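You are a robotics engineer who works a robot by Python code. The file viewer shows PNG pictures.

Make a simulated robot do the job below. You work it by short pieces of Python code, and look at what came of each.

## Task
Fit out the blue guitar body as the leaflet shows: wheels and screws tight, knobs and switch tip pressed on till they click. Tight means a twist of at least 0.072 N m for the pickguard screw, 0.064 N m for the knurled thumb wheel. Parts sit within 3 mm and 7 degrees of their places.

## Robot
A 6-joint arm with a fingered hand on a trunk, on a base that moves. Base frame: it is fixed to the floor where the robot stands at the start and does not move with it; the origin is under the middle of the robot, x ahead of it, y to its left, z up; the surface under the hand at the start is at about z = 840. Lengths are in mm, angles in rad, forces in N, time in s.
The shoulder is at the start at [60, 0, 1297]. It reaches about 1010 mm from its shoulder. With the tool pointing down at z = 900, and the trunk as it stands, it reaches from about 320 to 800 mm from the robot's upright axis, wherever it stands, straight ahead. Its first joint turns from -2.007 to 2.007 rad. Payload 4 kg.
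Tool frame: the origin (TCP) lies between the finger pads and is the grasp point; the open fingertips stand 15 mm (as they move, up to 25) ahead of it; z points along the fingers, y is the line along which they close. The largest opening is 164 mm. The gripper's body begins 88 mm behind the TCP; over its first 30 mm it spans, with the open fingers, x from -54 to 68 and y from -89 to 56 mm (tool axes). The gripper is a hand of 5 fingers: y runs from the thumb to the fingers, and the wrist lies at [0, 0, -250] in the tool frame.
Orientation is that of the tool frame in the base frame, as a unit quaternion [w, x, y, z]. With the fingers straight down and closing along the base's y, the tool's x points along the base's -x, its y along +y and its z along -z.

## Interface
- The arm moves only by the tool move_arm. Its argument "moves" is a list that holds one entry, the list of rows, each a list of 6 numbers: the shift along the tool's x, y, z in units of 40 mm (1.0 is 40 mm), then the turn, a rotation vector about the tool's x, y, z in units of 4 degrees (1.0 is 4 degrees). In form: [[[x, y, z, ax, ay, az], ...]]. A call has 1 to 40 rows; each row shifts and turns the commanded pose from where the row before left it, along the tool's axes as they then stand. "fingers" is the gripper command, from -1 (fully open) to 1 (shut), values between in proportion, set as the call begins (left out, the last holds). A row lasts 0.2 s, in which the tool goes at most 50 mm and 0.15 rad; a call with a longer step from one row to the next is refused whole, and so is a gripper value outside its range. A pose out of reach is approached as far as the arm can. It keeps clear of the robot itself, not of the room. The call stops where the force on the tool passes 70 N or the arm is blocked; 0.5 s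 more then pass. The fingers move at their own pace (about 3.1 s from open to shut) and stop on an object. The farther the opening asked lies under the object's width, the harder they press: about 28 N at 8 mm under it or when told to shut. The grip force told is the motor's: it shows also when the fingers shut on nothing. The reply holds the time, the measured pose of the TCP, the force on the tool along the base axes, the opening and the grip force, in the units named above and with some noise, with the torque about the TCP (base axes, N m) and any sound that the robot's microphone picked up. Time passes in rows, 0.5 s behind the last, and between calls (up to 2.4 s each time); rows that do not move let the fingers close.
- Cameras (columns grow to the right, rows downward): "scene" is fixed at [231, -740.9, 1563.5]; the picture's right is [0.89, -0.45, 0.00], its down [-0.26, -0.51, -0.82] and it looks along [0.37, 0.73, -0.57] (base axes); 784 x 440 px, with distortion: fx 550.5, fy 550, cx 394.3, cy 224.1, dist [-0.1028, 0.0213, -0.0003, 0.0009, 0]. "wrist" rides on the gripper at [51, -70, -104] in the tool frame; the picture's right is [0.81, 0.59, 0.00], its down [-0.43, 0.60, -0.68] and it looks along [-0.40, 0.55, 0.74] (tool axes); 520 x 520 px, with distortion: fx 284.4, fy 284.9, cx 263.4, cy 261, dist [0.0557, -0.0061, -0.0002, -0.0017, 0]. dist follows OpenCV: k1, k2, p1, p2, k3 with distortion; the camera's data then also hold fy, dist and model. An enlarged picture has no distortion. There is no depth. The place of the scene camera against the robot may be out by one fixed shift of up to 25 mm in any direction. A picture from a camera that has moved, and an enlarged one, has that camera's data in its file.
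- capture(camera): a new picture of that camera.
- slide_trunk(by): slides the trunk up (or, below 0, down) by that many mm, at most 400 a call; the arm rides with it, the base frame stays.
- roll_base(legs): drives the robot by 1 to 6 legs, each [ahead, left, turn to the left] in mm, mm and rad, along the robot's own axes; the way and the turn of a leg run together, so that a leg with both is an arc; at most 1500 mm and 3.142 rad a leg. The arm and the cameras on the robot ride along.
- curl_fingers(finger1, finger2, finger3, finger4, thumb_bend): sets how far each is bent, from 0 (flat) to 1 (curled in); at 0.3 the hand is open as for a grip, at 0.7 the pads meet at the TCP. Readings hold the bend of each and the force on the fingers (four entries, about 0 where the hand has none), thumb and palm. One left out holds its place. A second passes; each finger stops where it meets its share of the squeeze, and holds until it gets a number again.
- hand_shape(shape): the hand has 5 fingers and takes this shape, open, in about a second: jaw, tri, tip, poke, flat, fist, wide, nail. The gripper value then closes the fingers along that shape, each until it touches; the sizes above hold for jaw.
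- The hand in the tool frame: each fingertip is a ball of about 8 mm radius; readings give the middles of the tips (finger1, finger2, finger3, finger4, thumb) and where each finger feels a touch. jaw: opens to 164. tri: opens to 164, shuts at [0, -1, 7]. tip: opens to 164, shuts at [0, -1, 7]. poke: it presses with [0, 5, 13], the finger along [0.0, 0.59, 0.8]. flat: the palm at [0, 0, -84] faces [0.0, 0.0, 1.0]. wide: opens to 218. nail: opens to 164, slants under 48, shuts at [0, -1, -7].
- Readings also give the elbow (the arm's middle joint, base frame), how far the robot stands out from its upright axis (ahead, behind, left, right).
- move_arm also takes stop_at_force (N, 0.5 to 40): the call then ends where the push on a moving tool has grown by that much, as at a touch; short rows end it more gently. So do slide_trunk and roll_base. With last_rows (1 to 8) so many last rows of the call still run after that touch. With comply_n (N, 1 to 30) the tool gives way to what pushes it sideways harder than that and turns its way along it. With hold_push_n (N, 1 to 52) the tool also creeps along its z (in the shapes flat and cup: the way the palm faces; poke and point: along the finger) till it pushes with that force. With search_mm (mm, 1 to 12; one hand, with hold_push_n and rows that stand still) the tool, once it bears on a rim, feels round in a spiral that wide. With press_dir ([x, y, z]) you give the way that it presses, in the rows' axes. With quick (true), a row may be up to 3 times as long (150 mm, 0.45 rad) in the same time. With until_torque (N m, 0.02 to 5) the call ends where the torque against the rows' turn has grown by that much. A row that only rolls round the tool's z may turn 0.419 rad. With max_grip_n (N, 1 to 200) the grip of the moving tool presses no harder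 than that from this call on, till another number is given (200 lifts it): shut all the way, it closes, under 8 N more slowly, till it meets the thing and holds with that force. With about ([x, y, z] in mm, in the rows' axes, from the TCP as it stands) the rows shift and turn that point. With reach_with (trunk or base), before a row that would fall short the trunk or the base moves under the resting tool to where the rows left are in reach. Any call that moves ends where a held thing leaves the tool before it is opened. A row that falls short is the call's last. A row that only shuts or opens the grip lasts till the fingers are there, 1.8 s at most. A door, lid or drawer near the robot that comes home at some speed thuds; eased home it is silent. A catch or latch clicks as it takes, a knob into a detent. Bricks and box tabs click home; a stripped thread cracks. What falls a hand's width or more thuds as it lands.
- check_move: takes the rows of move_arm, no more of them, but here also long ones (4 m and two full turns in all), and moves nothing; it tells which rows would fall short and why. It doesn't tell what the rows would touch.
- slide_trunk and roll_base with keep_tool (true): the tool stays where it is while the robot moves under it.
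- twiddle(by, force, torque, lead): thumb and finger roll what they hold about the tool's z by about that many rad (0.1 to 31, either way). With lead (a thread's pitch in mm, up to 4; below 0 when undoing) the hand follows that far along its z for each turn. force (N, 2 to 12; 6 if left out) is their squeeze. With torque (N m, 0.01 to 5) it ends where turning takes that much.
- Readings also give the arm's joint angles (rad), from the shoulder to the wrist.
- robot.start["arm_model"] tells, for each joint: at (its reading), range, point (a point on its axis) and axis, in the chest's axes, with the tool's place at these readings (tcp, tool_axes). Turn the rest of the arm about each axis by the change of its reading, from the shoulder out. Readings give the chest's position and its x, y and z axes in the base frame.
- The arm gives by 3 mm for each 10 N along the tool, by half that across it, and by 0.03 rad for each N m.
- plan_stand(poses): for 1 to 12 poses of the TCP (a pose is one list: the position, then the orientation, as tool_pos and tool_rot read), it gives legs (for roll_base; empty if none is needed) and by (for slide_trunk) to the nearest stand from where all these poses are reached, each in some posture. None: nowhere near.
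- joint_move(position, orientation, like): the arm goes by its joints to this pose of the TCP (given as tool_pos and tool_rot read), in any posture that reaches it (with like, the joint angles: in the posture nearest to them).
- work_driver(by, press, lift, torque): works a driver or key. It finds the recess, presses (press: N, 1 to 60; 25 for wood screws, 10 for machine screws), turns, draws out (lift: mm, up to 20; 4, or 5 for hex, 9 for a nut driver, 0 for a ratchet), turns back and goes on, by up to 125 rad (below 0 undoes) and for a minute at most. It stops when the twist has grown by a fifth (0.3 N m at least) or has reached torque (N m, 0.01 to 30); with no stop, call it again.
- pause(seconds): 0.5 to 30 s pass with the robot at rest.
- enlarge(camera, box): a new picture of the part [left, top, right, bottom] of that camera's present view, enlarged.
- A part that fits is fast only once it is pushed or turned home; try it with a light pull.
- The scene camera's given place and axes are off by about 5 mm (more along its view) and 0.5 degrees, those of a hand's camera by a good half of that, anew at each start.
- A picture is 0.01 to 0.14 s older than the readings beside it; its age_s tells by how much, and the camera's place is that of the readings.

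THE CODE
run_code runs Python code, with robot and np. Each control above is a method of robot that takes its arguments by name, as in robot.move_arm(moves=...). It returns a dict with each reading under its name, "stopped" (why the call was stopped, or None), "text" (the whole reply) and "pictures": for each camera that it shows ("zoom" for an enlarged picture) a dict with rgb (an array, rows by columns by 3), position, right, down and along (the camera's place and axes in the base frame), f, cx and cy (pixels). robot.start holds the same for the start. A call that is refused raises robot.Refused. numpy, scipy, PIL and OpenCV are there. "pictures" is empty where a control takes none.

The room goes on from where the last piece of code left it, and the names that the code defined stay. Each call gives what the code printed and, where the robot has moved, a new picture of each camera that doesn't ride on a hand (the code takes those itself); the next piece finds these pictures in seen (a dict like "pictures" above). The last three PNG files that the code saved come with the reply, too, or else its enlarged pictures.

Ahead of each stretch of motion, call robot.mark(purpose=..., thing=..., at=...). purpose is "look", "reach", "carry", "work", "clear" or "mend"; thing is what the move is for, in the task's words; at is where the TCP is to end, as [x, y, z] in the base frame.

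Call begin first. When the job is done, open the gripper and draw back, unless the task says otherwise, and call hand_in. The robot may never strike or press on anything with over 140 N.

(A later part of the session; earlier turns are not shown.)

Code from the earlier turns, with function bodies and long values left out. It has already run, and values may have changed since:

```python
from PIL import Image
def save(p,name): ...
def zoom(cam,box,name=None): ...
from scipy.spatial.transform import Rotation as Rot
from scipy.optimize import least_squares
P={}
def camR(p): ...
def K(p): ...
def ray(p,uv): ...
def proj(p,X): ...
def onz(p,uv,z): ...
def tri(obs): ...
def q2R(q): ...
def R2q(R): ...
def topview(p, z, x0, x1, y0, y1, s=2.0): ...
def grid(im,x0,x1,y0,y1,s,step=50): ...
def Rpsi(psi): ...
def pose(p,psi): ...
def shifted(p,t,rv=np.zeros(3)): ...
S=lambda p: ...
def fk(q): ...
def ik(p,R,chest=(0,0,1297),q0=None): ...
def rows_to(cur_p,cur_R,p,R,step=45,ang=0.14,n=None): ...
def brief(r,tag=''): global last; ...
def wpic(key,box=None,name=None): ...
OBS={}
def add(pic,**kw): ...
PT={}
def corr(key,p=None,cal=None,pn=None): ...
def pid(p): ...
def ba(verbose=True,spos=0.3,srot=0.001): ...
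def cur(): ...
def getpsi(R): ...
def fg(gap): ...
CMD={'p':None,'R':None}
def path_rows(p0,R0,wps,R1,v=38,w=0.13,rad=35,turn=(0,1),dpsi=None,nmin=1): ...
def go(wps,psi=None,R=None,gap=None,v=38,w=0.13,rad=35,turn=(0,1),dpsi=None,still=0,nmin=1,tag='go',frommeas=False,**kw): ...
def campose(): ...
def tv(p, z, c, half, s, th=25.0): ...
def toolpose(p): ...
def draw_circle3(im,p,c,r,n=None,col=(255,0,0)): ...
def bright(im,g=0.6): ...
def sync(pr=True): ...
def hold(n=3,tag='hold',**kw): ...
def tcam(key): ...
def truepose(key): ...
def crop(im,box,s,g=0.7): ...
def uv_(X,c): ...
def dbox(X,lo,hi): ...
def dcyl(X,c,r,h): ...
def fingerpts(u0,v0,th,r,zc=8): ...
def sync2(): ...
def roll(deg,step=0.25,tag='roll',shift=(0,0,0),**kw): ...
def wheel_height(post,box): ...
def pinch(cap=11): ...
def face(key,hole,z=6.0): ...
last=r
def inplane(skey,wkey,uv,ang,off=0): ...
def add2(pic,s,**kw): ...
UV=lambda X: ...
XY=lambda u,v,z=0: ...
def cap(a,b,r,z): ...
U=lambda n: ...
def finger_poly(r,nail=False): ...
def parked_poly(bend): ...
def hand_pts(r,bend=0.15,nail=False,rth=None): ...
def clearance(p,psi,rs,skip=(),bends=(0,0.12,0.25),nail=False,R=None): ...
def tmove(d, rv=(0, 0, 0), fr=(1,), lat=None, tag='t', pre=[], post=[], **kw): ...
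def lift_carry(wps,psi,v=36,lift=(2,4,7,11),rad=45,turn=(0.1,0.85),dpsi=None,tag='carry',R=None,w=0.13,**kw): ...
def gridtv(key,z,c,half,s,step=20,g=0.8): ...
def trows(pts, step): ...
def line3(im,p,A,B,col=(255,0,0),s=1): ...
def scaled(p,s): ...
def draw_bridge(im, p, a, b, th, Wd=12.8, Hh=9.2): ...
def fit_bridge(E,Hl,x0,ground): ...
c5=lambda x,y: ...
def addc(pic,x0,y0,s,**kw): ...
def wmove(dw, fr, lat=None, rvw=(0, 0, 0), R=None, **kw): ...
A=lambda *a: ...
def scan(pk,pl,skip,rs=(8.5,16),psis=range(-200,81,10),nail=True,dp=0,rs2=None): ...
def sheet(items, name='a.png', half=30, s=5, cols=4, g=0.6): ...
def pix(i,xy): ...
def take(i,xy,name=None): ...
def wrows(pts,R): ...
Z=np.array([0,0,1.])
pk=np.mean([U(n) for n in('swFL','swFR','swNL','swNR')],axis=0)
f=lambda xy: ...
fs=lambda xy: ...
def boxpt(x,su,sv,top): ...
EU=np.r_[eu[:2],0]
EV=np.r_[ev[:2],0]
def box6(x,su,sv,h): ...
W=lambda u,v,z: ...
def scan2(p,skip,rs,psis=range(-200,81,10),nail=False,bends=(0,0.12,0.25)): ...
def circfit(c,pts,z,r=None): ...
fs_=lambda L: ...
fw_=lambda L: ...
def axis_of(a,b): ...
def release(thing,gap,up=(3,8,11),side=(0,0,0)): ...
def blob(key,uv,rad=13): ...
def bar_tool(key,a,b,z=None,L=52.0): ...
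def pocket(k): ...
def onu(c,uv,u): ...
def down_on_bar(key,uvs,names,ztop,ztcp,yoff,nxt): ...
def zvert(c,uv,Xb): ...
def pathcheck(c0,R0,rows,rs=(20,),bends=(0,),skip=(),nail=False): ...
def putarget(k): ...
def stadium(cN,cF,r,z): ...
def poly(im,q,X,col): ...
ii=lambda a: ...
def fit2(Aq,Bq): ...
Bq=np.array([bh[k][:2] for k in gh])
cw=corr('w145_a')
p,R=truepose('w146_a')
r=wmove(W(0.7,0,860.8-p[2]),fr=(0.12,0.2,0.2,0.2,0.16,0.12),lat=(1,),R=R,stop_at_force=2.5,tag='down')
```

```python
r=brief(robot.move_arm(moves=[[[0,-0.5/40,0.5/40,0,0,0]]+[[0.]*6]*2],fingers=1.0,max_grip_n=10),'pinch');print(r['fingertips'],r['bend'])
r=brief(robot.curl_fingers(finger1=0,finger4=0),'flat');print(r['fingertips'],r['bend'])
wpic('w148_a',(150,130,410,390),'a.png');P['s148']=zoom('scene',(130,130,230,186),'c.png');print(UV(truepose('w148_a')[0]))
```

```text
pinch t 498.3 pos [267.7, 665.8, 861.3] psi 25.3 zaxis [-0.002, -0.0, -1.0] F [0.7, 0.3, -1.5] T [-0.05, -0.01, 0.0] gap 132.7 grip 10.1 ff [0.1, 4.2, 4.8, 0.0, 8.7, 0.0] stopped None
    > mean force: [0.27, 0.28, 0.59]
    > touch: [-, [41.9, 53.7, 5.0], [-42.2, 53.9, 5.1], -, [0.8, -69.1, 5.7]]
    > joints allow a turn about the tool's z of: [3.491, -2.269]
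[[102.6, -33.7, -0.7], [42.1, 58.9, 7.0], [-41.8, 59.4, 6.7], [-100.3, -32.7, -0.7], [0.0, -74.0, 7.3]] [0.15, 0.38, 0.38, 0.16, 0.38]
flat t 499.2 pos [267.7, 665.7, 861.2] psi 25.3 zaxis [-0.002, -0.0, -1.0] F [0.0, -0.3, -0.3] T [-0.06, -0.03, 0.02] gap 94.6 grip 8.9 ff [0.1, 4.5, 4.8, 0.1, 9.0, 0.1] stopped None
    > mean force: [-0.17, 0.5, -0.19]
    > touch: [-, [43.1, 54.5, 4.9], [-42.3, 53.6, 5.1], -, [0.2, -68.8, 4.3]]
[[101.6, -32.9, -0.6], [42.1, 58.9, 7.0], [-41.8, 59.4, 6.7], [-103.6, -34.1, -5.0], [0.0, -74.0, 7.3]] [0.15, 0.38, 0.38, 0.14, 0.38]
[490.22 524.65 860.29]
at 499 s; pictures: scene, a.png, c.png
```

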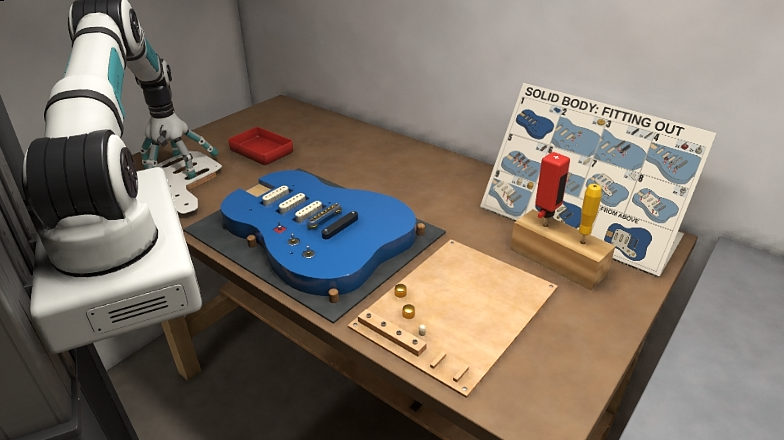

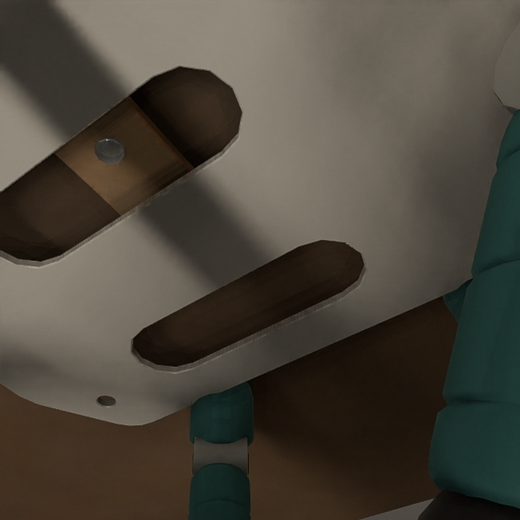

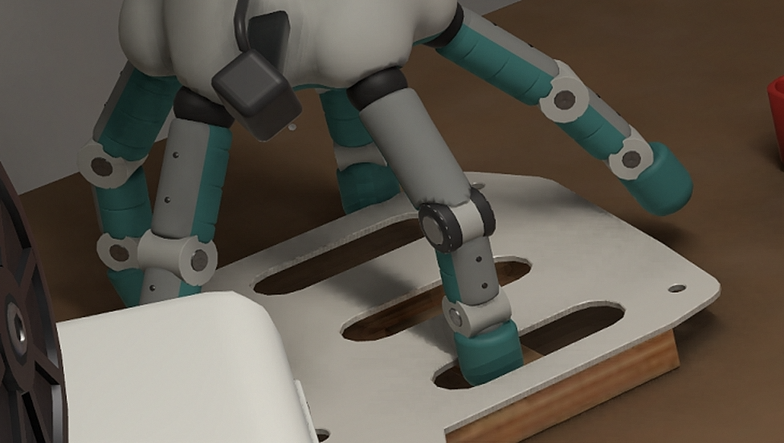

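```python
robot.mark(purpose='carry',thing='pickguard',at=[float(x) for x in XY(89.5,546,917)])
r=brief(robot.move_arm(moves=[[[0,0,-a/40,0,0,0] for a in(1,2,3)]+[[0.]*6]*2]),'lift');print(r['fingertips'])
wpic('w149_a',(150,130,410,390),'a.png');P['s149']=zoom('scene',(130,130,230,186),'c.png');wpic('w149',name='b.png')
```

```text
lift t 500.3 pos [266.4, 666.1, 868.2] psi 25.2 zaxis [-0.004, 0.001, -1.0] F [-0.7, 1.2, -1.0] T [0.07, 0.0, 0.01] gap 91.8 grip 9.2 ff [0.0, 4.4, 4.5, 0.0, 9.0, 0.0] stopped None
    > mean force: [0.37, 0.09, -0.76]
    > touch: [-, [42.4, 52.8, 6.5], [-42.6, 54.3, 5.0], -, [-0.3, -69.1, 5.7]]
    > joints allow a turn about the tool's z of: [3.491, -2.269]
[[97.7, -32.7, 0.8], [42.1, 58.9, 7.0], [-41.8, 59.4, 6.7], [-106.5, -34.5, -5.2], [0.0, -74.0, 7.3]]
at 500 s; pictures: scene, a.png, c.png, b.png
```

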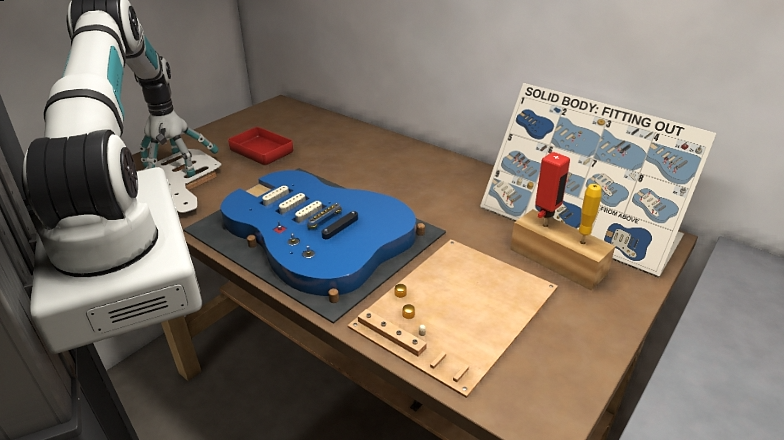

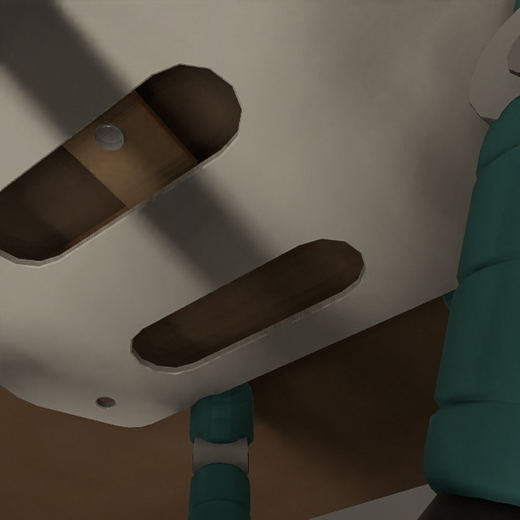

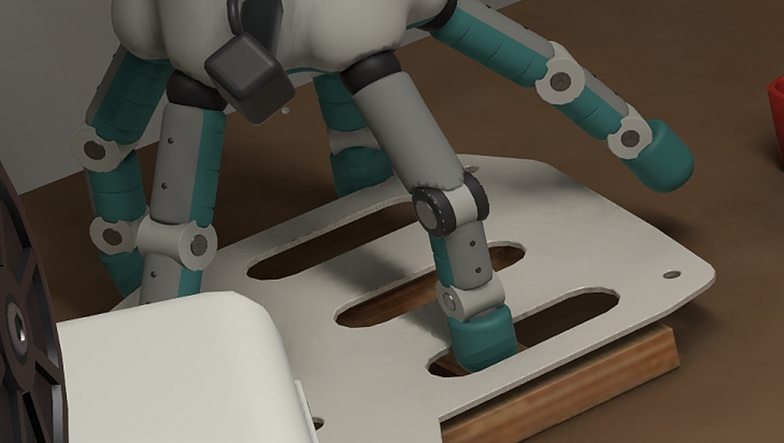

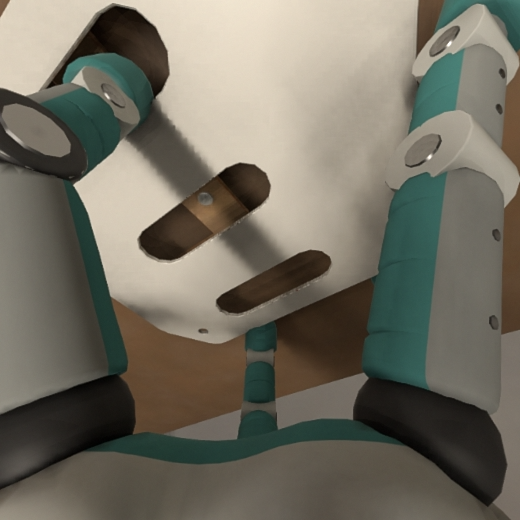

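```python
t=tcam('w149_a')
def slotfit(cam,pts,z,x0):
    # centre and turn of a 72.8 x 22.6 slot (top edge) from points on its outline
    Xs=onz(cam,np.array(pts,float),z)[:,:2]
    def res(x):
        d=(Xs-x[:2]);a=np.radians(x[2]);l=d@[np.cos(a),np.sin(a)];w=d@[-np.sin(a),np.cos(a)]
        return np.hypot(np.maximum(np.abs(l)-25.5,0),w)-x[3]
    s=least_squares(res,list(x0)+[11.2]);return s.x,np.round(s.fun,1)
gfl=onz(t,(105.7,402.3),3.7);print(gfl)
print(slotfit(t,[(131,346),(145,324),(200,294),(260,261),(324,239),(347,243),(366,272),(350,295),(290,323),(230,352),(177,374),(148,370)],3.7,(-12,28,0)))
print(slotfit(t,[(0,189),(60,148),(130,97),(182,64),(213,68),(238,95),(232,140),(160,192),(90,243),(40,267),(10,265)],3.7,(-12,-26,0)))
```

```text
[-72.99  38.83   3.7 ]
(array([-13.15,  29.23,  -1.4 ,  12.03]), array([-0.9,  0.4,  0.4,  0.5, -0.5, -0.2,  0.2,  0.2, -0.3, -0.2,  0.1,  0.3]))
(array([-13.09, -25.07,  -1.51,  11.37]), array([ 0.6, -0.5, -1.1,  0. ,  0.7,  0.4, -0.5, -0.7,  0.3, -0.2,  0.9]))
at 500 s; pictures: none, as the robot has not moved
```

```python
Rg=Rpsi(25.1)@Rot.from_euler('y',-5.7,degrees=True).as_matrix()
com_t=np.array([546-523.7,31-88.7,5.3]);tg=XY(31-0.5,523.7,0)-Rg@com_t;tg[2]=929
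print(UV(tg),Rg[:,2])
c0,_=sync2()
r=lift_carry([938,np.r_[tg[:2],938],tg],25.1,R=Rg,v=24,lift=(4,7,10),rad=30,turn=(0.3,0.9))
print(r.get('touch'),r['fingertips'],r['joint angles'])
wpic('w150',name='a.png');P['s150']=zoom('scene',(225,160,375,275),'b.png');wpic('w150_a',(130,130,390,390),'c.png')
```

```text
[ 88.2  545.36 929.  ] [ 0.09  0.04 -1.  ]
carry t 505.3 pos [456.6, 311.7, 931.9] psi 25.0 zaxis [0.089, 0.034, -0.995] F [-0.3, 0.2, -1.3] T [0.07, 0.0, 0.01] gap 91.8 grip 8.7 ff [0.0, 4.4, 4.5, 0.1, 9.2, 0.1] stopped None
    > touch: [-, [42.2, 52.7, 4.8], [-41.4, 54.2, 3.9], -, [0.2, -69.0, 5.7]]
    > joints allow a turn about the tool's z of: [4.014, -1.92]
    err [0.15 0.49 2.9 ] [0.18, 0.39, 0.38, 0.12, 0.38]
[None, [42.2, 52.7, 4.8], [-41.4, 54.2, 3.9], None, [0.2, -69.0, 5.7]] [[97.7, -32.7, 0.8], [42.1, 58.9, 7.0], [-41.8, 59.4, 6.7], [-106.5, -34.5, -5.2], [0.0, -75.3, 7.8]] [-0.805, 0.447, 0.0, 2.135, -0.091, 0.471, -1.122]
at 505 s; pictures: scene, a.png, b.png, c.png
```

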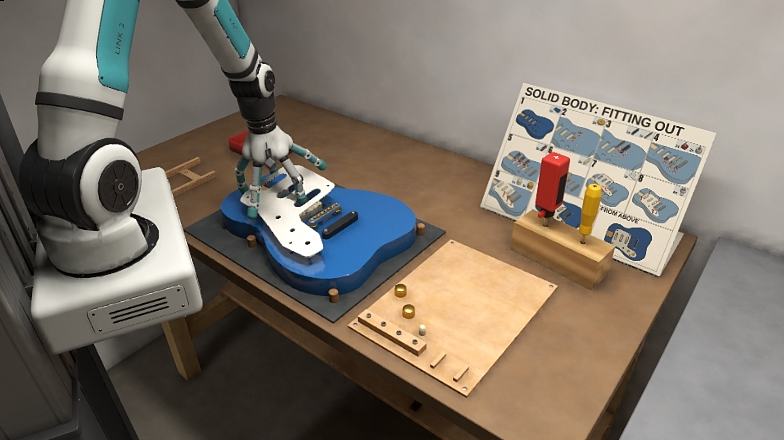

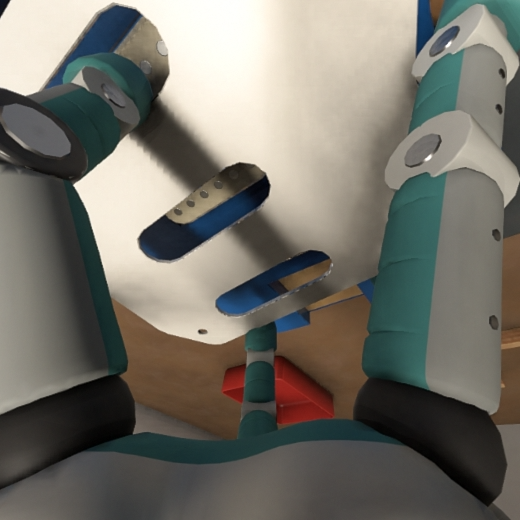

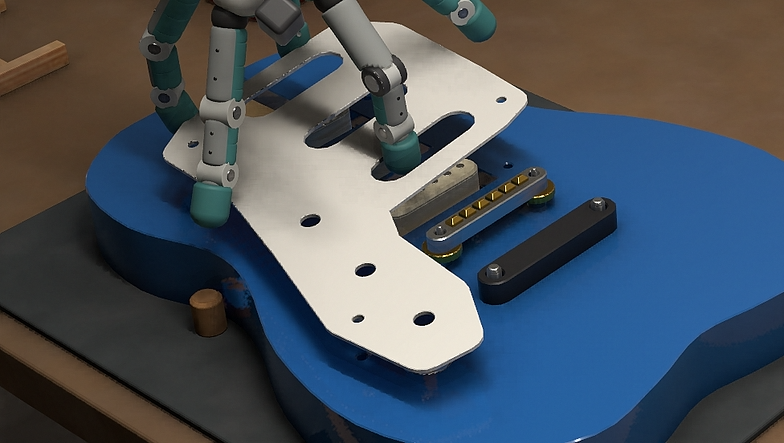

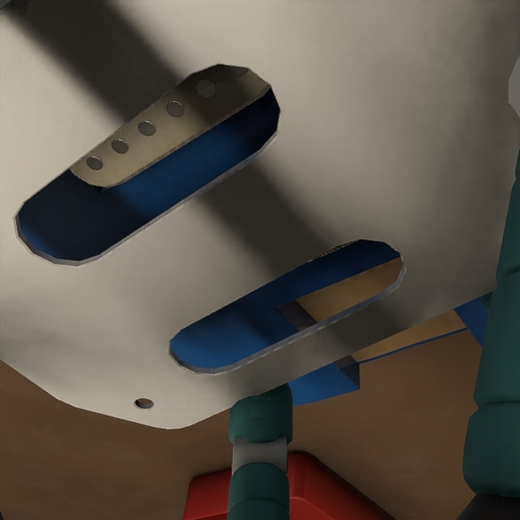

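```python
for n,key,uv in(('cBN','s139',(293,242)),('cBF','s139',(397,183)),('cCN','s139',(192,193)),('cCF','s139',(297,137))):
    b=blob(key,uv,9);PT[n]=onz(corr(key),b,901.4);add(key,**{n:b});print(n,U(n))
add('s143',cAN=(333.3,231.7),cAF=(437,169.5))
for n in('cAN','cAF'): PT[n]=onz(corr('s143'),OBS[('s143',n)],901.4);print(n,U(n))
wpic('w150_b',(90,0,220,130))
sheet([('s150',(500,100)),('s150',(192,144)),('s150',(357,319)),('s150',(310,220)),('s150',(365,269)),('s150',(424,318)),('w150_a',(144,404)),('w150_a','cBF'),('w150_b','cAN'),('s150','h_FR'),('s150','studN'),('s150','cAF')],g=0.8,half=25,s=6)
```

```text
blob [293.4 241.5] r 4.6 contrast -126
cBN [ 62.75 532.86 901.4 ]
  blob [398. 183.] r 4.4 contrast -126
cBF [ 62.63 584.77 901.4 ]
  blob [191.8 193. ] r 4.5 contrast -123
cCN [118.1  532.28 901.4 ]
  blob [296.8 137.2] r 4.3 contrast -124
cCF [117.89 584.15 901.4 ]
cAN [  9.19 532.27 901.4 ]
cAF [  9.68 584.38 901.4 ]
0 s150 (500, 100) cross at [152, 152]
1 s150 (192, 144) cross at [452, 152]
2 s150 (357, 319) cross at [752, 152]
3 s150 (310, 220) cross at [1052, 152]
4 s150 (365, 269) cross at [152, 452]
5 s150 (424, 318) cross at [452, 452]
6 w150_a (144, 404) cross at [752, 452]
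7 w150_a cBF cross at [1054, 450]
8 w150_b cAN cross at [151, 753]
9 s150 h_FR cross at [452, 755]
10 s150 studN cross at [750, 753]
11 s150 cAF cross at [1052, 755]
at 505 s; pictures: a.png
```

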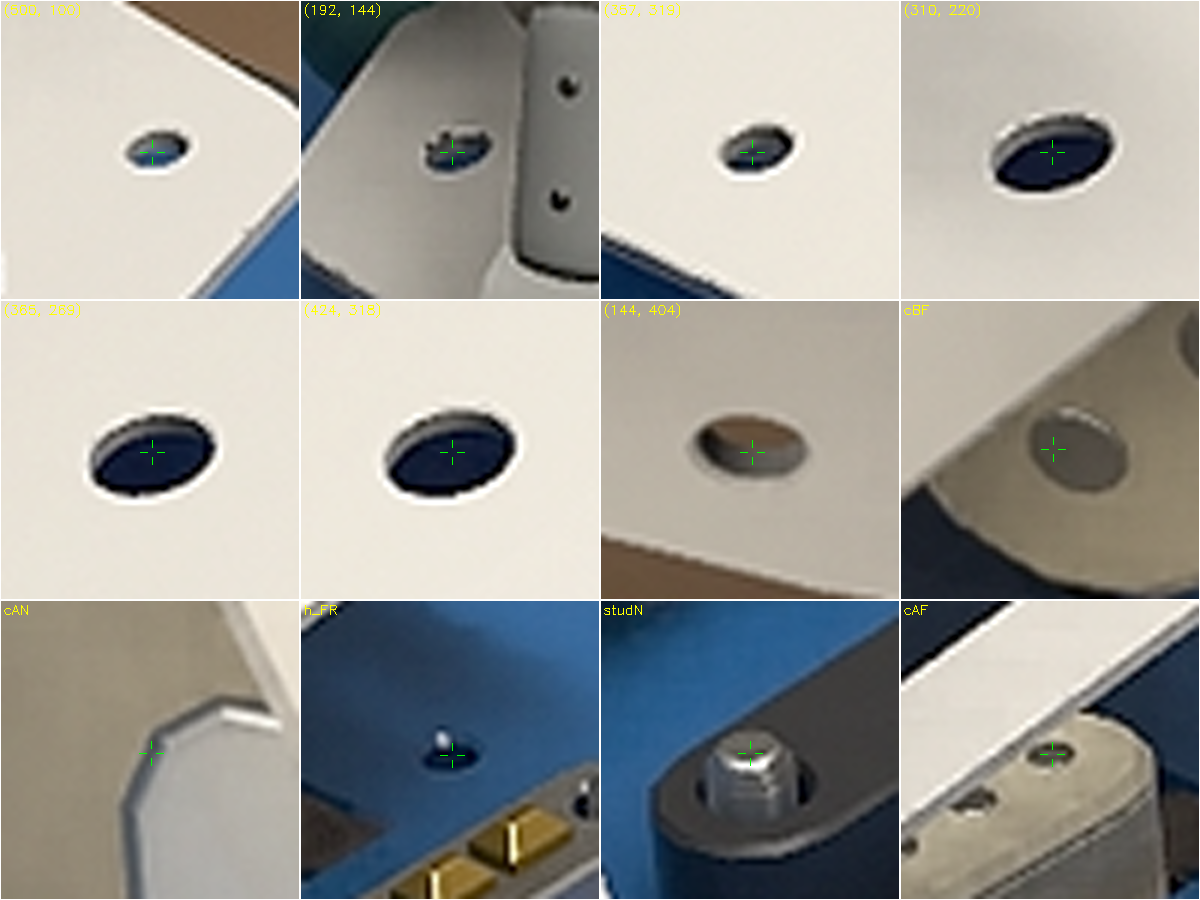

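```python
print(pix(8,(245,824)));take(7,(1079,449));take(8,(245,824));add('w150_a',cB2=(206.3,88.3));PT['cB2']=PT['cBN']+(PT['cBF']-PT['cBN'])*0.2
ba(verbose=False,spos=0.8,srot=0.003);print([U(n) for n in('cAN','cBF')])
p,R=truepose('w150_a');print(UV(p))
GM={'gFL':U('h_FL')[:2],'gFR':U('h_FR')[:2],'gNL':U('h_NL')[:2],'gNR':U('h_NR')[:2],'gSW':pk[:2],'gPA':U('potA')[:2],'gPB':U('potB')[:2]}
COM=np.array([31,523.7])
def plate(x,q): return XY(x[0],x[1],x[2])+Rot.from_rotvec(np.radians(x[3]*EU+x[4]*EV+x[5]*Z)).apply((q[0]-COM[0])*EU+(q[1]-COM[1])*EV)
cs_=corr('s150');cw=corr('w150_a');cw2=corr('w150')
ob=[(cs_,pix(i,xy),GM[n],1.0) for i,xy,n in((0,(158,150),'gFR'),(1,(458,150),'gNL'),(2,(757,149),'gNR'),(3,(1052,154),'gSW'),(4,(152,456),'gPA'),(5,(450,454),'gPB'))]+[(cw,pix(6,(749,447)),GM['gFL'],1.0)]
def slotres(x,cam,pts,u0):
    n=Rot.from_rotvec(np.radians(x[3]*EU+x[4]*EV+x[5]*Z));o=XY(x[0],x[1],x[2]);d=ray(cam,np.array(pts,float));c0=np.array(cam['position']);nz=n.apply(Z)
    Xs=c0+d*(((o-c0)@nz)/(d@nz))[:,None];L=n.inv().apply(Xs-o);uu=L@EU+COM[0]-u0;vv=L@EV+COM[1]-559.2
    return np.hypot(np.maximum(np.abs(vv)-25.5,0),uu)-x[6]
sB=[(15,221),(40,187),(100,145),(165,99),(218,64),(250,68),(274,92),(268,143),(200,190),(130,240),(80,266),(48,264),(22,247)]
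sA=[(50,80),(85,38),(115,5),(137,9),(158,30),(170,58),(165,88)]
fitp=lambda:least_squares(lambda x:np.concatenate([(proj(c,plate(x,q))-uv)/w for c,uv,q,w in ob]+[slotres(x,cw,sB,63.6)/0.5,slotres(x,cw2,sA,9.7)/0.6]),[31,523.7,922,0,0,0,11.3])
s=fitp();print(s.x,np.round(s.fun,1));xg=s.x
for n in('gSW','gPA','gPB','gFL','gFR'): print(n,UV(plate(xg,GM[n])),GM[n])
print(U('swT4'),U('pAT'))
```

```text
[286.42 180.92]
wrist [ 3.4  -0.66  1.51] [ 0.18 -0.29 -0.17] sd [0.22 0.54 0.65] [0.06 0.07 0.06]
scene [ -1.77  10.24 -20.47] [0.28 0.21 0.46] cost 122.20615001296733 1428
  off w3_b p1b [-4.14  1.26]
[array([ 10.24, 532.97, 900.49]), array([ 63.29, 585.22, 900.83])]
[ 88.33 544.42 930.77]
[ 30.22 522.53 924.25  -6.42   0.56   0.22  11.16] [-0.1 -0.4  0.9  0.4 -0.1 -0.   0.2  0.4  0.  -0.1 -0.3  0.  -0.2  0.8 -0.6  0.8 -0.3 -1.3  0.3  1.   0.1 -1.5 -1.5  0.6 -0.1  1.4  1.5 -0.4 -1.3 -0.1  0.5
  0.2  0.4  0.2]
gSW [ 12.35 476.57 918.9 ] [ 13.28 477.37]
gPA [-42.53 465.18 917.07] [-41.56 465.66]
gPB [-95.64 455.55 915.44] [-94.64 455.73]
gFL [125.41 616.09 935.74] [125.88 618.27]
gFR [  2.46 613.8  934.24] [  2.94 615.42]
[ 12.87 477.44 908.11] [-41.37 465.38 907.6 ]
at 505 s; pictures: none, as the robot has not moved
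```

```python
import inspect
print({k:last[k] for k in last if k not in('pictures','text')})
print([k for k in P][-12:])
wpic('w200',name='a.png')
P['s200']=zoom('scene',(330,170,510,271),'b.png')
```

```text
{'stopped': None, 't': 505.3, 'tool_pos': [456.6, 311.7, 931.9], 'tool_rot': [0.047, -0.216, 0.975, 0.007], 'wrist_force': [-0.3, 0.2, -1.3], 'wrist_torque': [0.07, 0.0, 0.01], 'finger_gap': 91.8, 'finger_force': 8.7, 'shape': 'fingers', 'bend': [0.18, 0.39, 0.38, 0.12, 0.38], 'finger forces': [0.0, 4.4, 4.5, 0.1, 9.2, 0.1], 'fingertips': [[97.7, -32.7, 0.8], [42.1, 58.9, 7.0], [-41.8, 59.4, 6.7], [-106.5, -34.5, -5.2], [0.0, -75.3, 7.8]], 'touch': [None, [42.2, 52.7, 4.8], [-41.4, 54.2, 3.9], None, [0.2, -69.0, 5.7]], 'joint angles': [-0.805, 0.447, 0.0, 2.135, -0.091, 0.471, -1.122], 'elbow': [261.8, 123.1, 1505.8], "joints allow a turn about the tool's z of": [4.014, -1.92], 'trunk travel left (down, up)': [-731.0, 259.0], 'robot x, y, heading': [69.3, -11.7, 0.006], 'stands out': [507.0, 335.0, 414.0, 308.0], 'chest position': [70.8, -11.9, 1202.8], 'chest axes': [[1.0, 0.0019, -0.0009], [-0.0019, 1.0, -0.0023], [0.0009, 0.0023, 1.0]]}
['w147_a', 'w147_b', 's147', 'w148_a', 's148', 'w149_a', 's149', 'w149', 'w150', 's150', 'w150_a', 'w150_b']
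at 505 s; pictures: a.png, b.png
```

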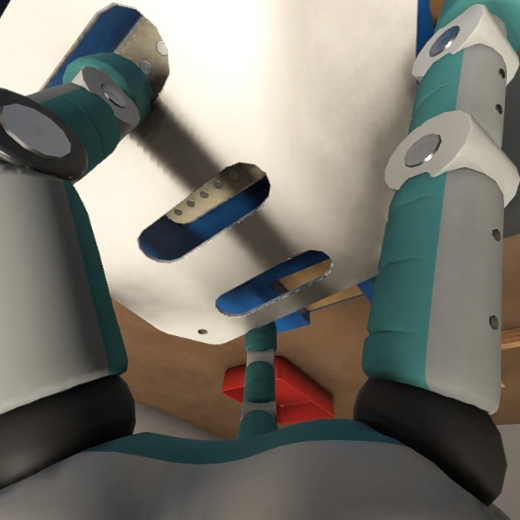

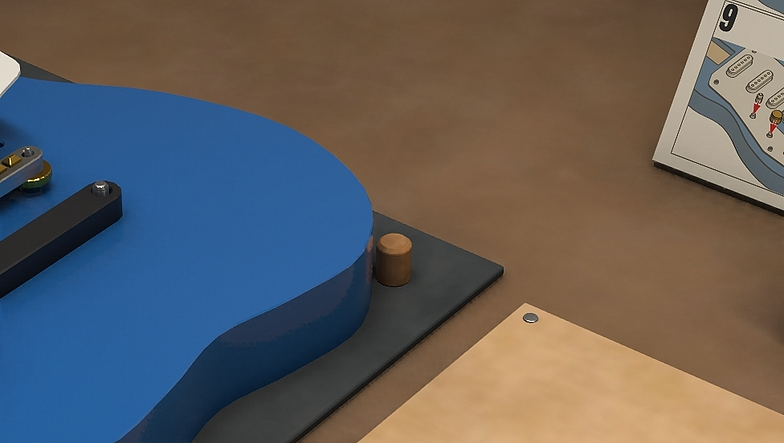

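```python
p=robot.capture(camera='scene')['pictures']['scene'];P['s201']=p;save(p,'a.png')
print(proj(corr('s201'),XY(31,523,920)))
P['s202']=zoom('scene',(190,150,390,262),'b.png')
P['s203']=zoom('scene',(240,195,370,268),'c.png')
print(xg,Rg,CMD)
```

```text
[288.65 204.19]
[ 30.22 522.53 924.25  -6.42   0.56   0.22  11.16] [[-0.9  -0.42  0.09]
 [-0.42  0.91  0.04]
 [-0.1   0.   -1.  ]] {'p': array([456.45, 311.21, 929.  ]), 'R': array([[-0.9 , -0.42,  0.09],
       [-0.42,  0.91,  0.04],
       [-0.1 ,  0.  , -1.  ]])}
at 505 s; pictures: a.png, b.png, c.png
```

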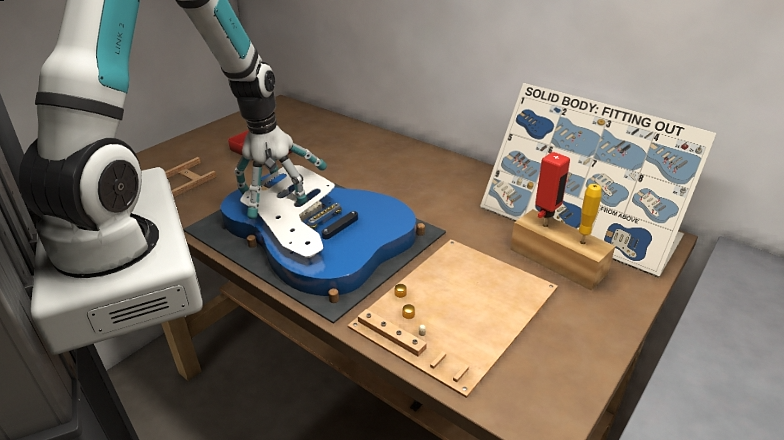

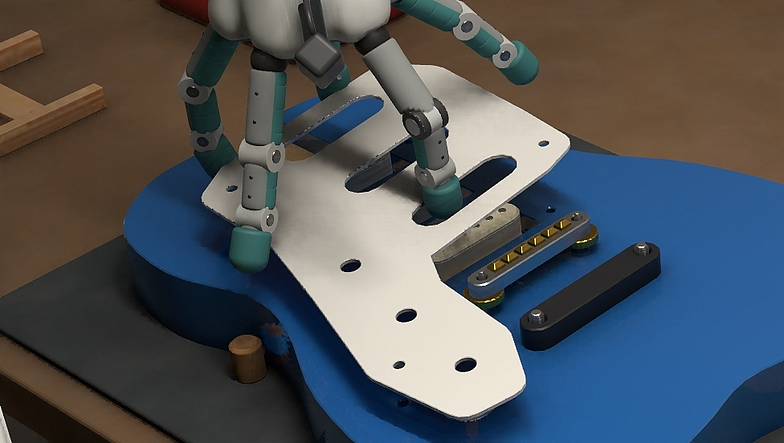

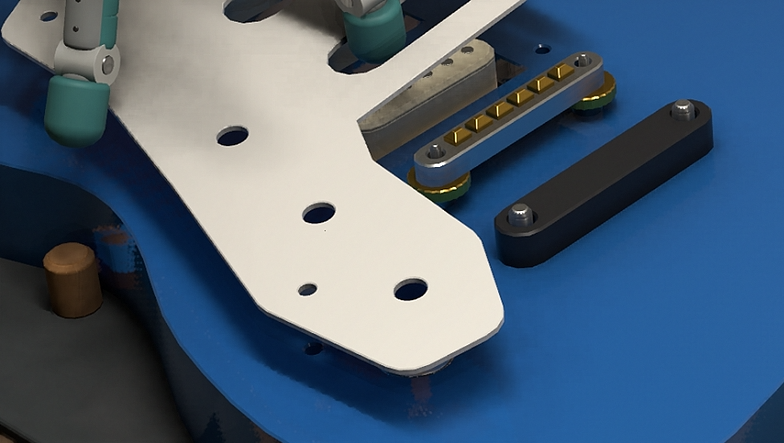

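```python
c0,R0=cur()
d=W(0.8,1.0,-12.0)
robot.mark(purpose='carry',thing='pickguard',at=[float(a) for a in c0+d])
r=wmove(d,fr=(0.15,0.2,0.25,0.2,0.2),lat=(0.6,0.4),stop_at_force=2.5,tag='lower')
print(UV(r['tool_pos']))
wpic('w204',name='a.png')
P['s204']=zoom('scene',(240,195,370,268),'c.png')
P['s205']=zoom('scene',(200,150,350,234),'b.png')
```

```text
lower t 506.7 pos [458.3, 311.5, 920.2] psi 25.0 zaxis [0.091, 0.032, -0.995] F [-0.3, 0.9, -0.8] T [0.04, 0.02, 0.02] gap 91.8 grip 9.0 ff [0.0, 4.3, 4.6, 0.0, 9.2, 0.1] stopped None
    > touch: [-, [41.7, 53.0, 5.4], [-42.1, 54.2, 3.9], -, [-0.2, -69.4, 6.1]]
    > joints allow a turn about the tool's z of: [4.014, -1.92]
[ 87.67 547.16 920.2 ]
at 507 s; pictures: scene, a.png, c.png, b.png
```

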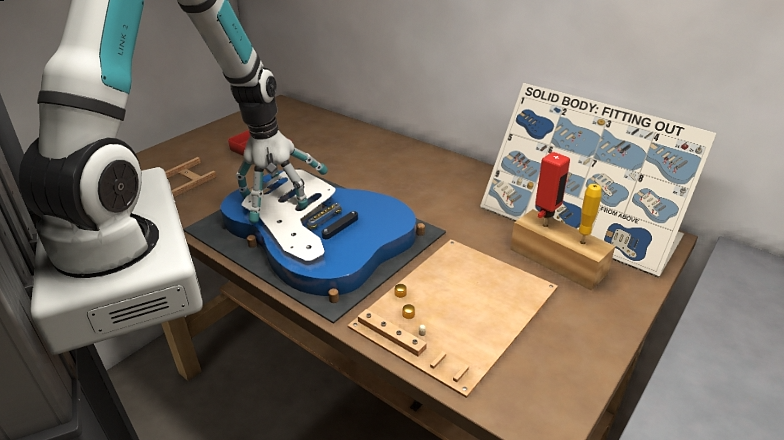

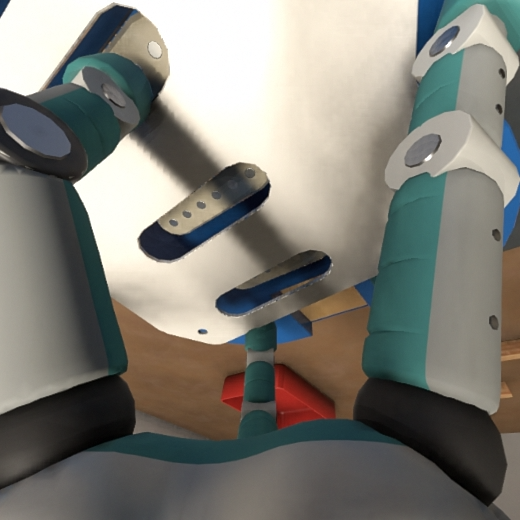

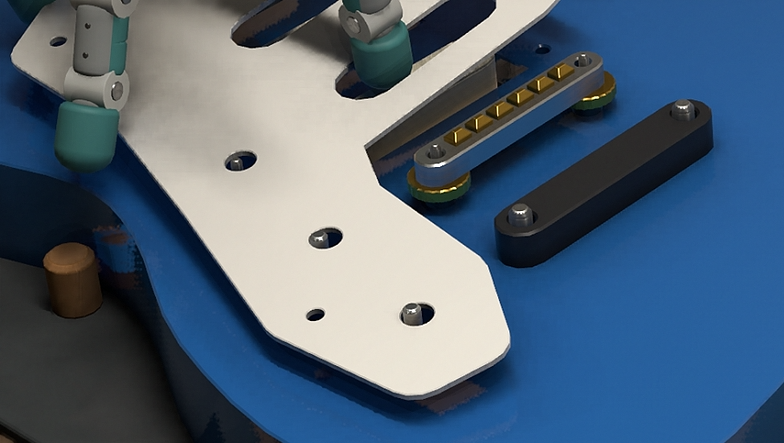

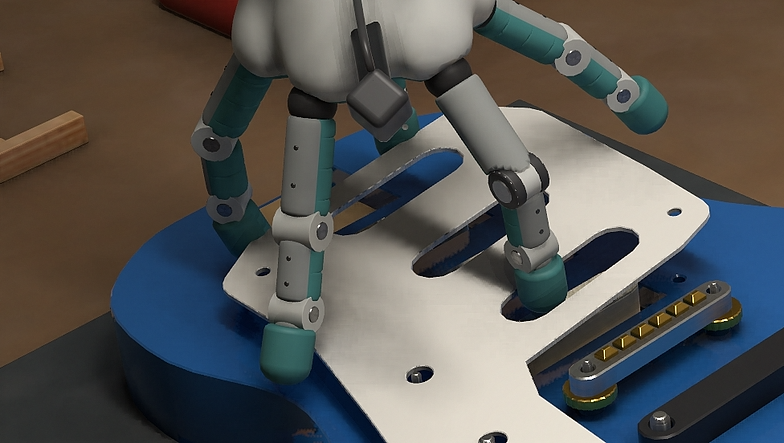

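```python
im=P['s204']['rgb']
sheet([('s204',(240,161)),('s204',(325,238)),('s204',(417,314)),('s204',(315,315))],'a.png',half=25,s=5,g=0.9)
print(GM)
for n in PT:
    if n[0] in 'gh': print(n,np.round(UV(PT[n]),1))
print(UV(truepose('w204')[0]),UV(truepose('w200')[0]))
wpic('w204_a',(120,140,380,400),'b.png')
```

```text
0 s204 (240, 161) cross at [127, 127]
1 s204 (325, 238) cross at [377, 127]
2 s204 (417, 314) cross at [627, 127]
3 s204 (315, 315) cross at [877, 127]
{'gFL': array([125.88, 618.27]), 'gFR': array([  2.94, 615.42]), 'gNL': array([121.71, 487.68]), 'gNR': array([-66.54, 436.78]), 'gSW': array([ 13.28, 477.37]), 'gPA': array([-41.56, 465.66]), 'gPB': array([-94.64, 455.73])}
h_FR [  2.9 615.4 888.5]
held1 [-39.3 596.3 985.3]
held2 [-37.4 596.  920.9]
held3 [-38.7 521.5 923.5]
held4 [-37.3 523.6 914.9]
h_NR [-66.5 436.8 888.5]
h_FL [125.9 618.3 888.5]
h_NL [121.7 487.7 888.5]
hbF [189.8 596.4 925.3]
hbN [190.1 522.7 923.2]
gFL [525.5 597.4 857.2]
gNL [521.2 466.8 857.2]
[ 87.33 546.32 919.07] [ 88.33 544.42 930.77]
at 507 s; pictures: a.png, b.png
```

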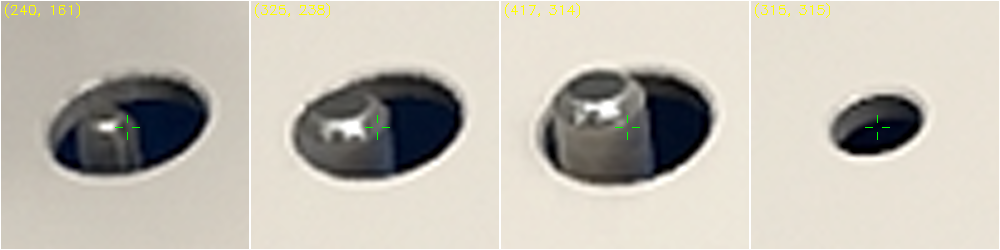

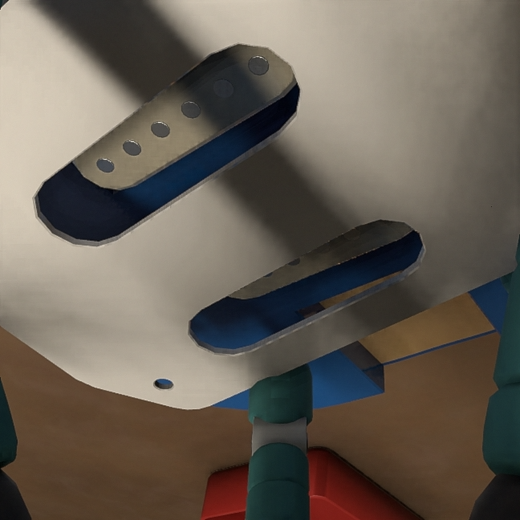

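```python
c0,R0=cur()
d=W(1.9,-1.0,-1.8)
robot.mark(purpose='carry',thing='pickguard',at=[float(a) for a in c0+d])
r=wmove(d,fr=(0.4,0.6),lat=(0.7,0.3),stop_at_force=2.5,tag='lower')
print(UV(r['tool_pos']))
wpic('w206',name='b.png')
P['s206']=zoom('scene',(240,195,370,268),'c.png')
sheet([('s206',(238,164)),('s206',(322,241)),('s206',(414,317)),('s206',(312,318))],'a.png',half=25,s=5,g=0.9)
print(UV(truepose('w206')[0]))
```

```text
lower t 507.4 pos [455.2, 313.3, 918.6] psi 25.0 zaxis [0.091, 0.032, -0.995] F [-0.9, 1.2, -1.1] T [0.06, -0.01, 0.0] gap 91.8 grip 9.0 ff [0.0, 4.5, 4.5, 0.0, 9.2, 0.0] stopped None
    > touch: [-, [42.3, 53.1, 4.7], [-42.0, 54.0, 3.3], -, [0.1, -68.5, 6.4]]
    > joints allow a turn about the tool's z of: [4.014, -1.92]
[ 90.62 545.12 918.6 ]
0 s206 (238, 164) cross at [127, 127]
1 s206 (322, 241) cross at [377, 127]
2 s206 (414, 317) cross at [627, 127]
3 s206 (312, 318) cross at [877, 127]
[ 90.58 546.05 916.73]
at 507 s; pictures: scene, b.png, c.png, a.png
```

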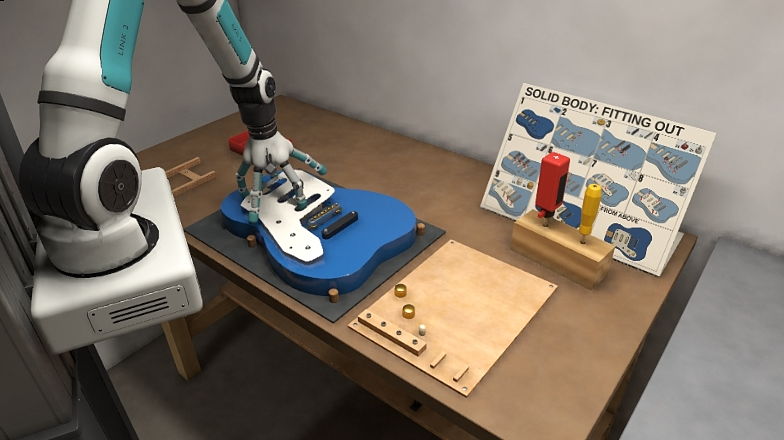

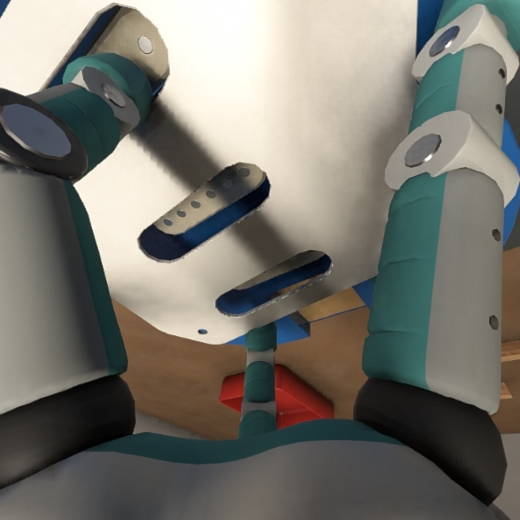

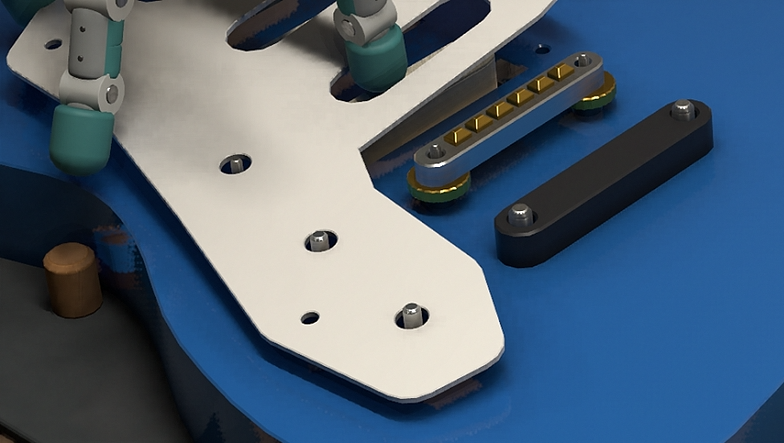

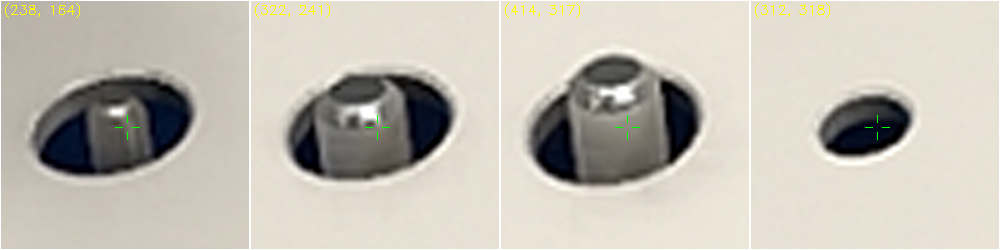

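```python
robot.mark(purpose='clear',thing='pickguard',at=[float(a) for a in cur()[0]])
r=hold(2,gap=142.6,max_grip_n=200,tag='open')
print(r['fingertips'],r['bend'])
wpic('w207',name='b.png')
P['s207']=zoom('scene',(240,195,370,268),'c.png')
P['s208']=zoom('scene',(200,150,350,234),'a.png')
```

```text
open t 509.1 pos [455.5, 313.2, 919.1] psi 25.0 zaxis [0.094, 0.039, -0.995] F [-0.1, 0.5, 0.3] T [-0.01, 0.02, -0.02] gap 141.7 grip 0.0 ff [0.0, 0.1, 0.0, 0.0, 0.1, 0.0] stopped None
    > mean force: [0.09, -0.02, -0.18]
    > joints allow a turn about the tool's z of: [4.014, -1.92]
[[111.7, -36.4, -9.0], [46.0, 63.5, 7.2], [-46.4, 64.1, 6.2], [-112.9, -36.2, -11.5], [-0.4, -80.2, 6.1]] [0.0, 0.36, 0.35, 0.0, 0.35]
at 509 s; pictures: scene, b.png, c.png, a.png
```

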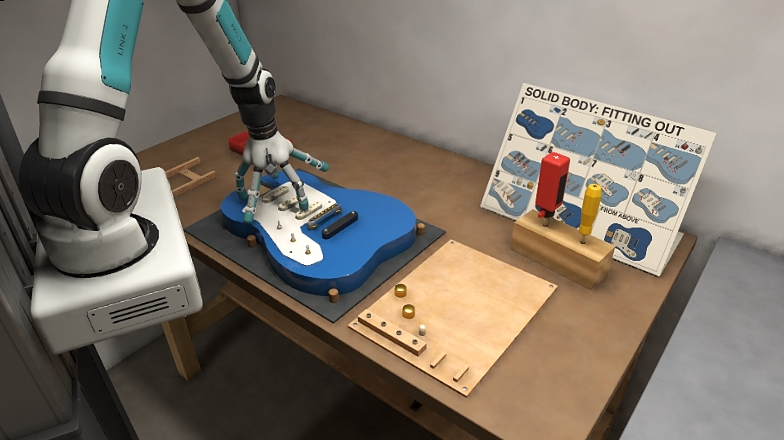

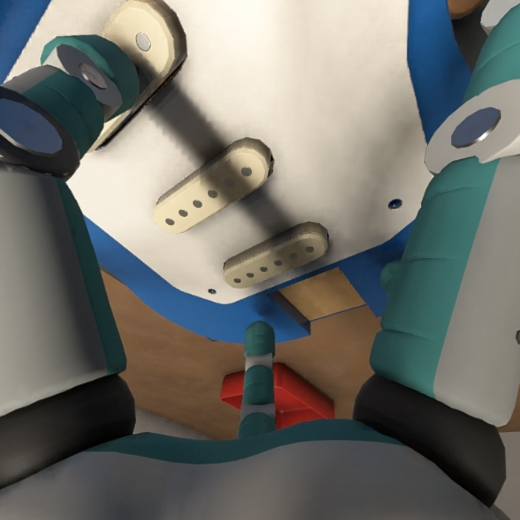

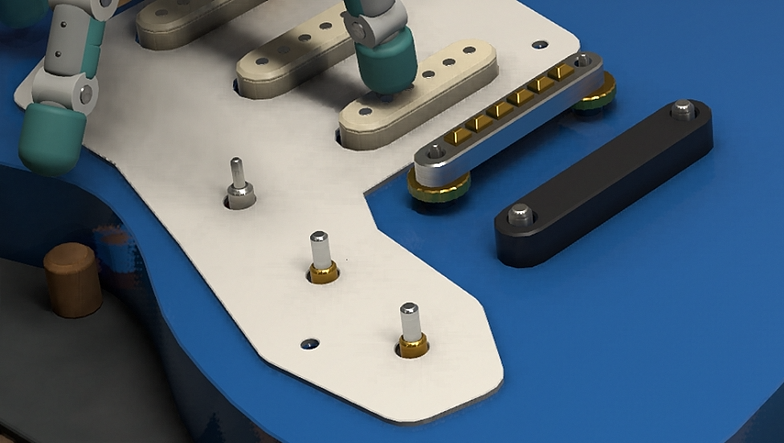

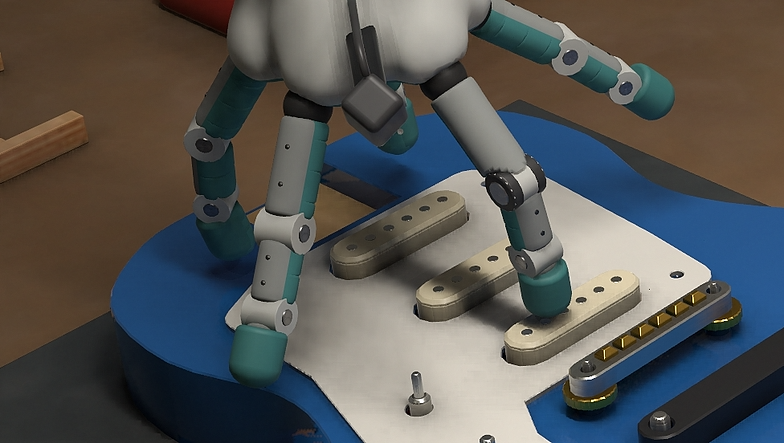

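```python
wpic('w207_a',(350,160,440,250));wpic('w207_b',(170,245,260,335))
for n in ['h_FR','h_NR','h_FL','h_NL']:
    PT['t'+n[1:]]=PT[n]+np.array([0,0,2.8])
sheet([('w207_a','t_NL'),('w207_b','t_FL'),('s207','t_NR'),('s207','t_FR')],'a.png',half=40,s=3,g=0.8)
sheet([('s207','t_NR'),('s207','t_FR')],'b.png',half=20,s=10,g=0.6)
```

```text
0 w207_a t_NL cross at [121, 121]
1 w207_b t_FL cross at [362, 121]
2 s207 t_NR cross at [600, 121]
3 s207 t_FR cross at [840, 120]
0 s207 t_NR cross at [200, 205]
1 s207 t_FR cross at [600, 203]
at 509 s; pictures: a.png, b.png
```

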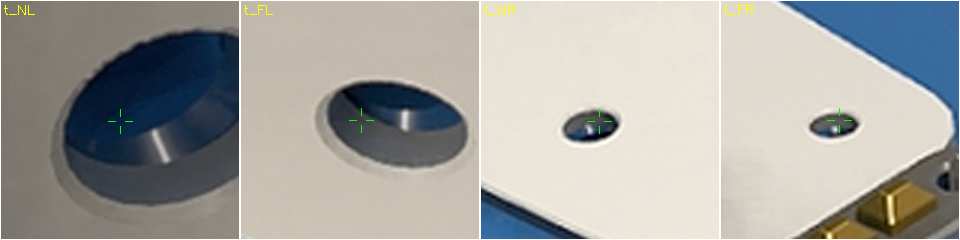

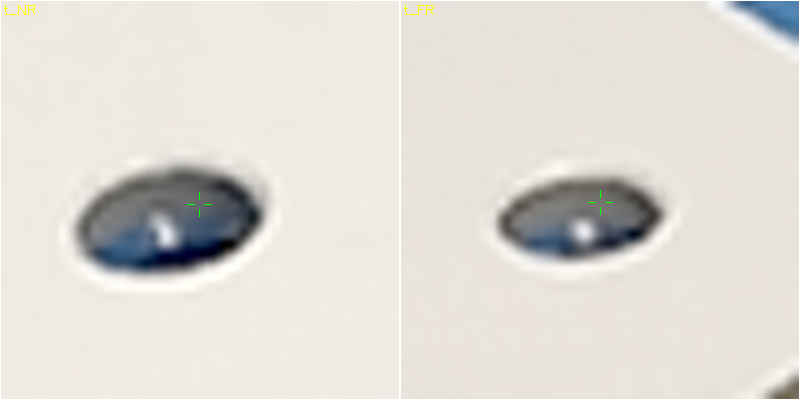

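```python
im=np.hstack([crop(P['w207_a']['rgb'],(200,195,330,305),4,0.6),crop(P['w207_b']['rgb'],(185,215,315,325),4,0.6)])
Image.fromarray(im).save('a.png')
for k,n in (('w207_a','NL'),('w207_b','FL')):
    print(n,proj(corr(k),PT['h_'+n]),proj(corr(k),PT['t_'+n]))
print(UV(corr('w207')['position']))
for k,px,n in (('s207',(0,(170,219)),'NR'),('s207',(1,(580,217)),'FR')):
    uv=pix(*px);print(n,UV(onz(corr(k),uv[None],891.3)[0]),UV(onz(corr(k),uv[None],890.8)[0]),U('h_'+n))
```

```text
NL [237.81 236.48] [244.94 255.  ]
FL [234.08 248.54] [229.19 265.93]
[  24.41  481.45 1016.19]
Traceback (most recent call last):
  File "code253", line 7, in <module>
    uv=pix(*px);print(n,UV(onz(corr(k),uv[None],891.3)[0]),UV(onz(corr(k),uv[None],890.8)[0]),U('h_'+n))
                        ~~^^^^^^^^^^^^^^^^^^^^^^^^^^^^^^^^
  File "code69", line 13, in <lambda>
    UV=lambda X:np.array([X@eu,X@ev,X[2]])
                          ~^~~
ValueError: matmul: Input operand 0 does not have enough dimensions (has 0, gufunc core with signature (n?,k),(k,m?)->(n?,m?) requires 1)
at 509 s; pictures: a.png
```

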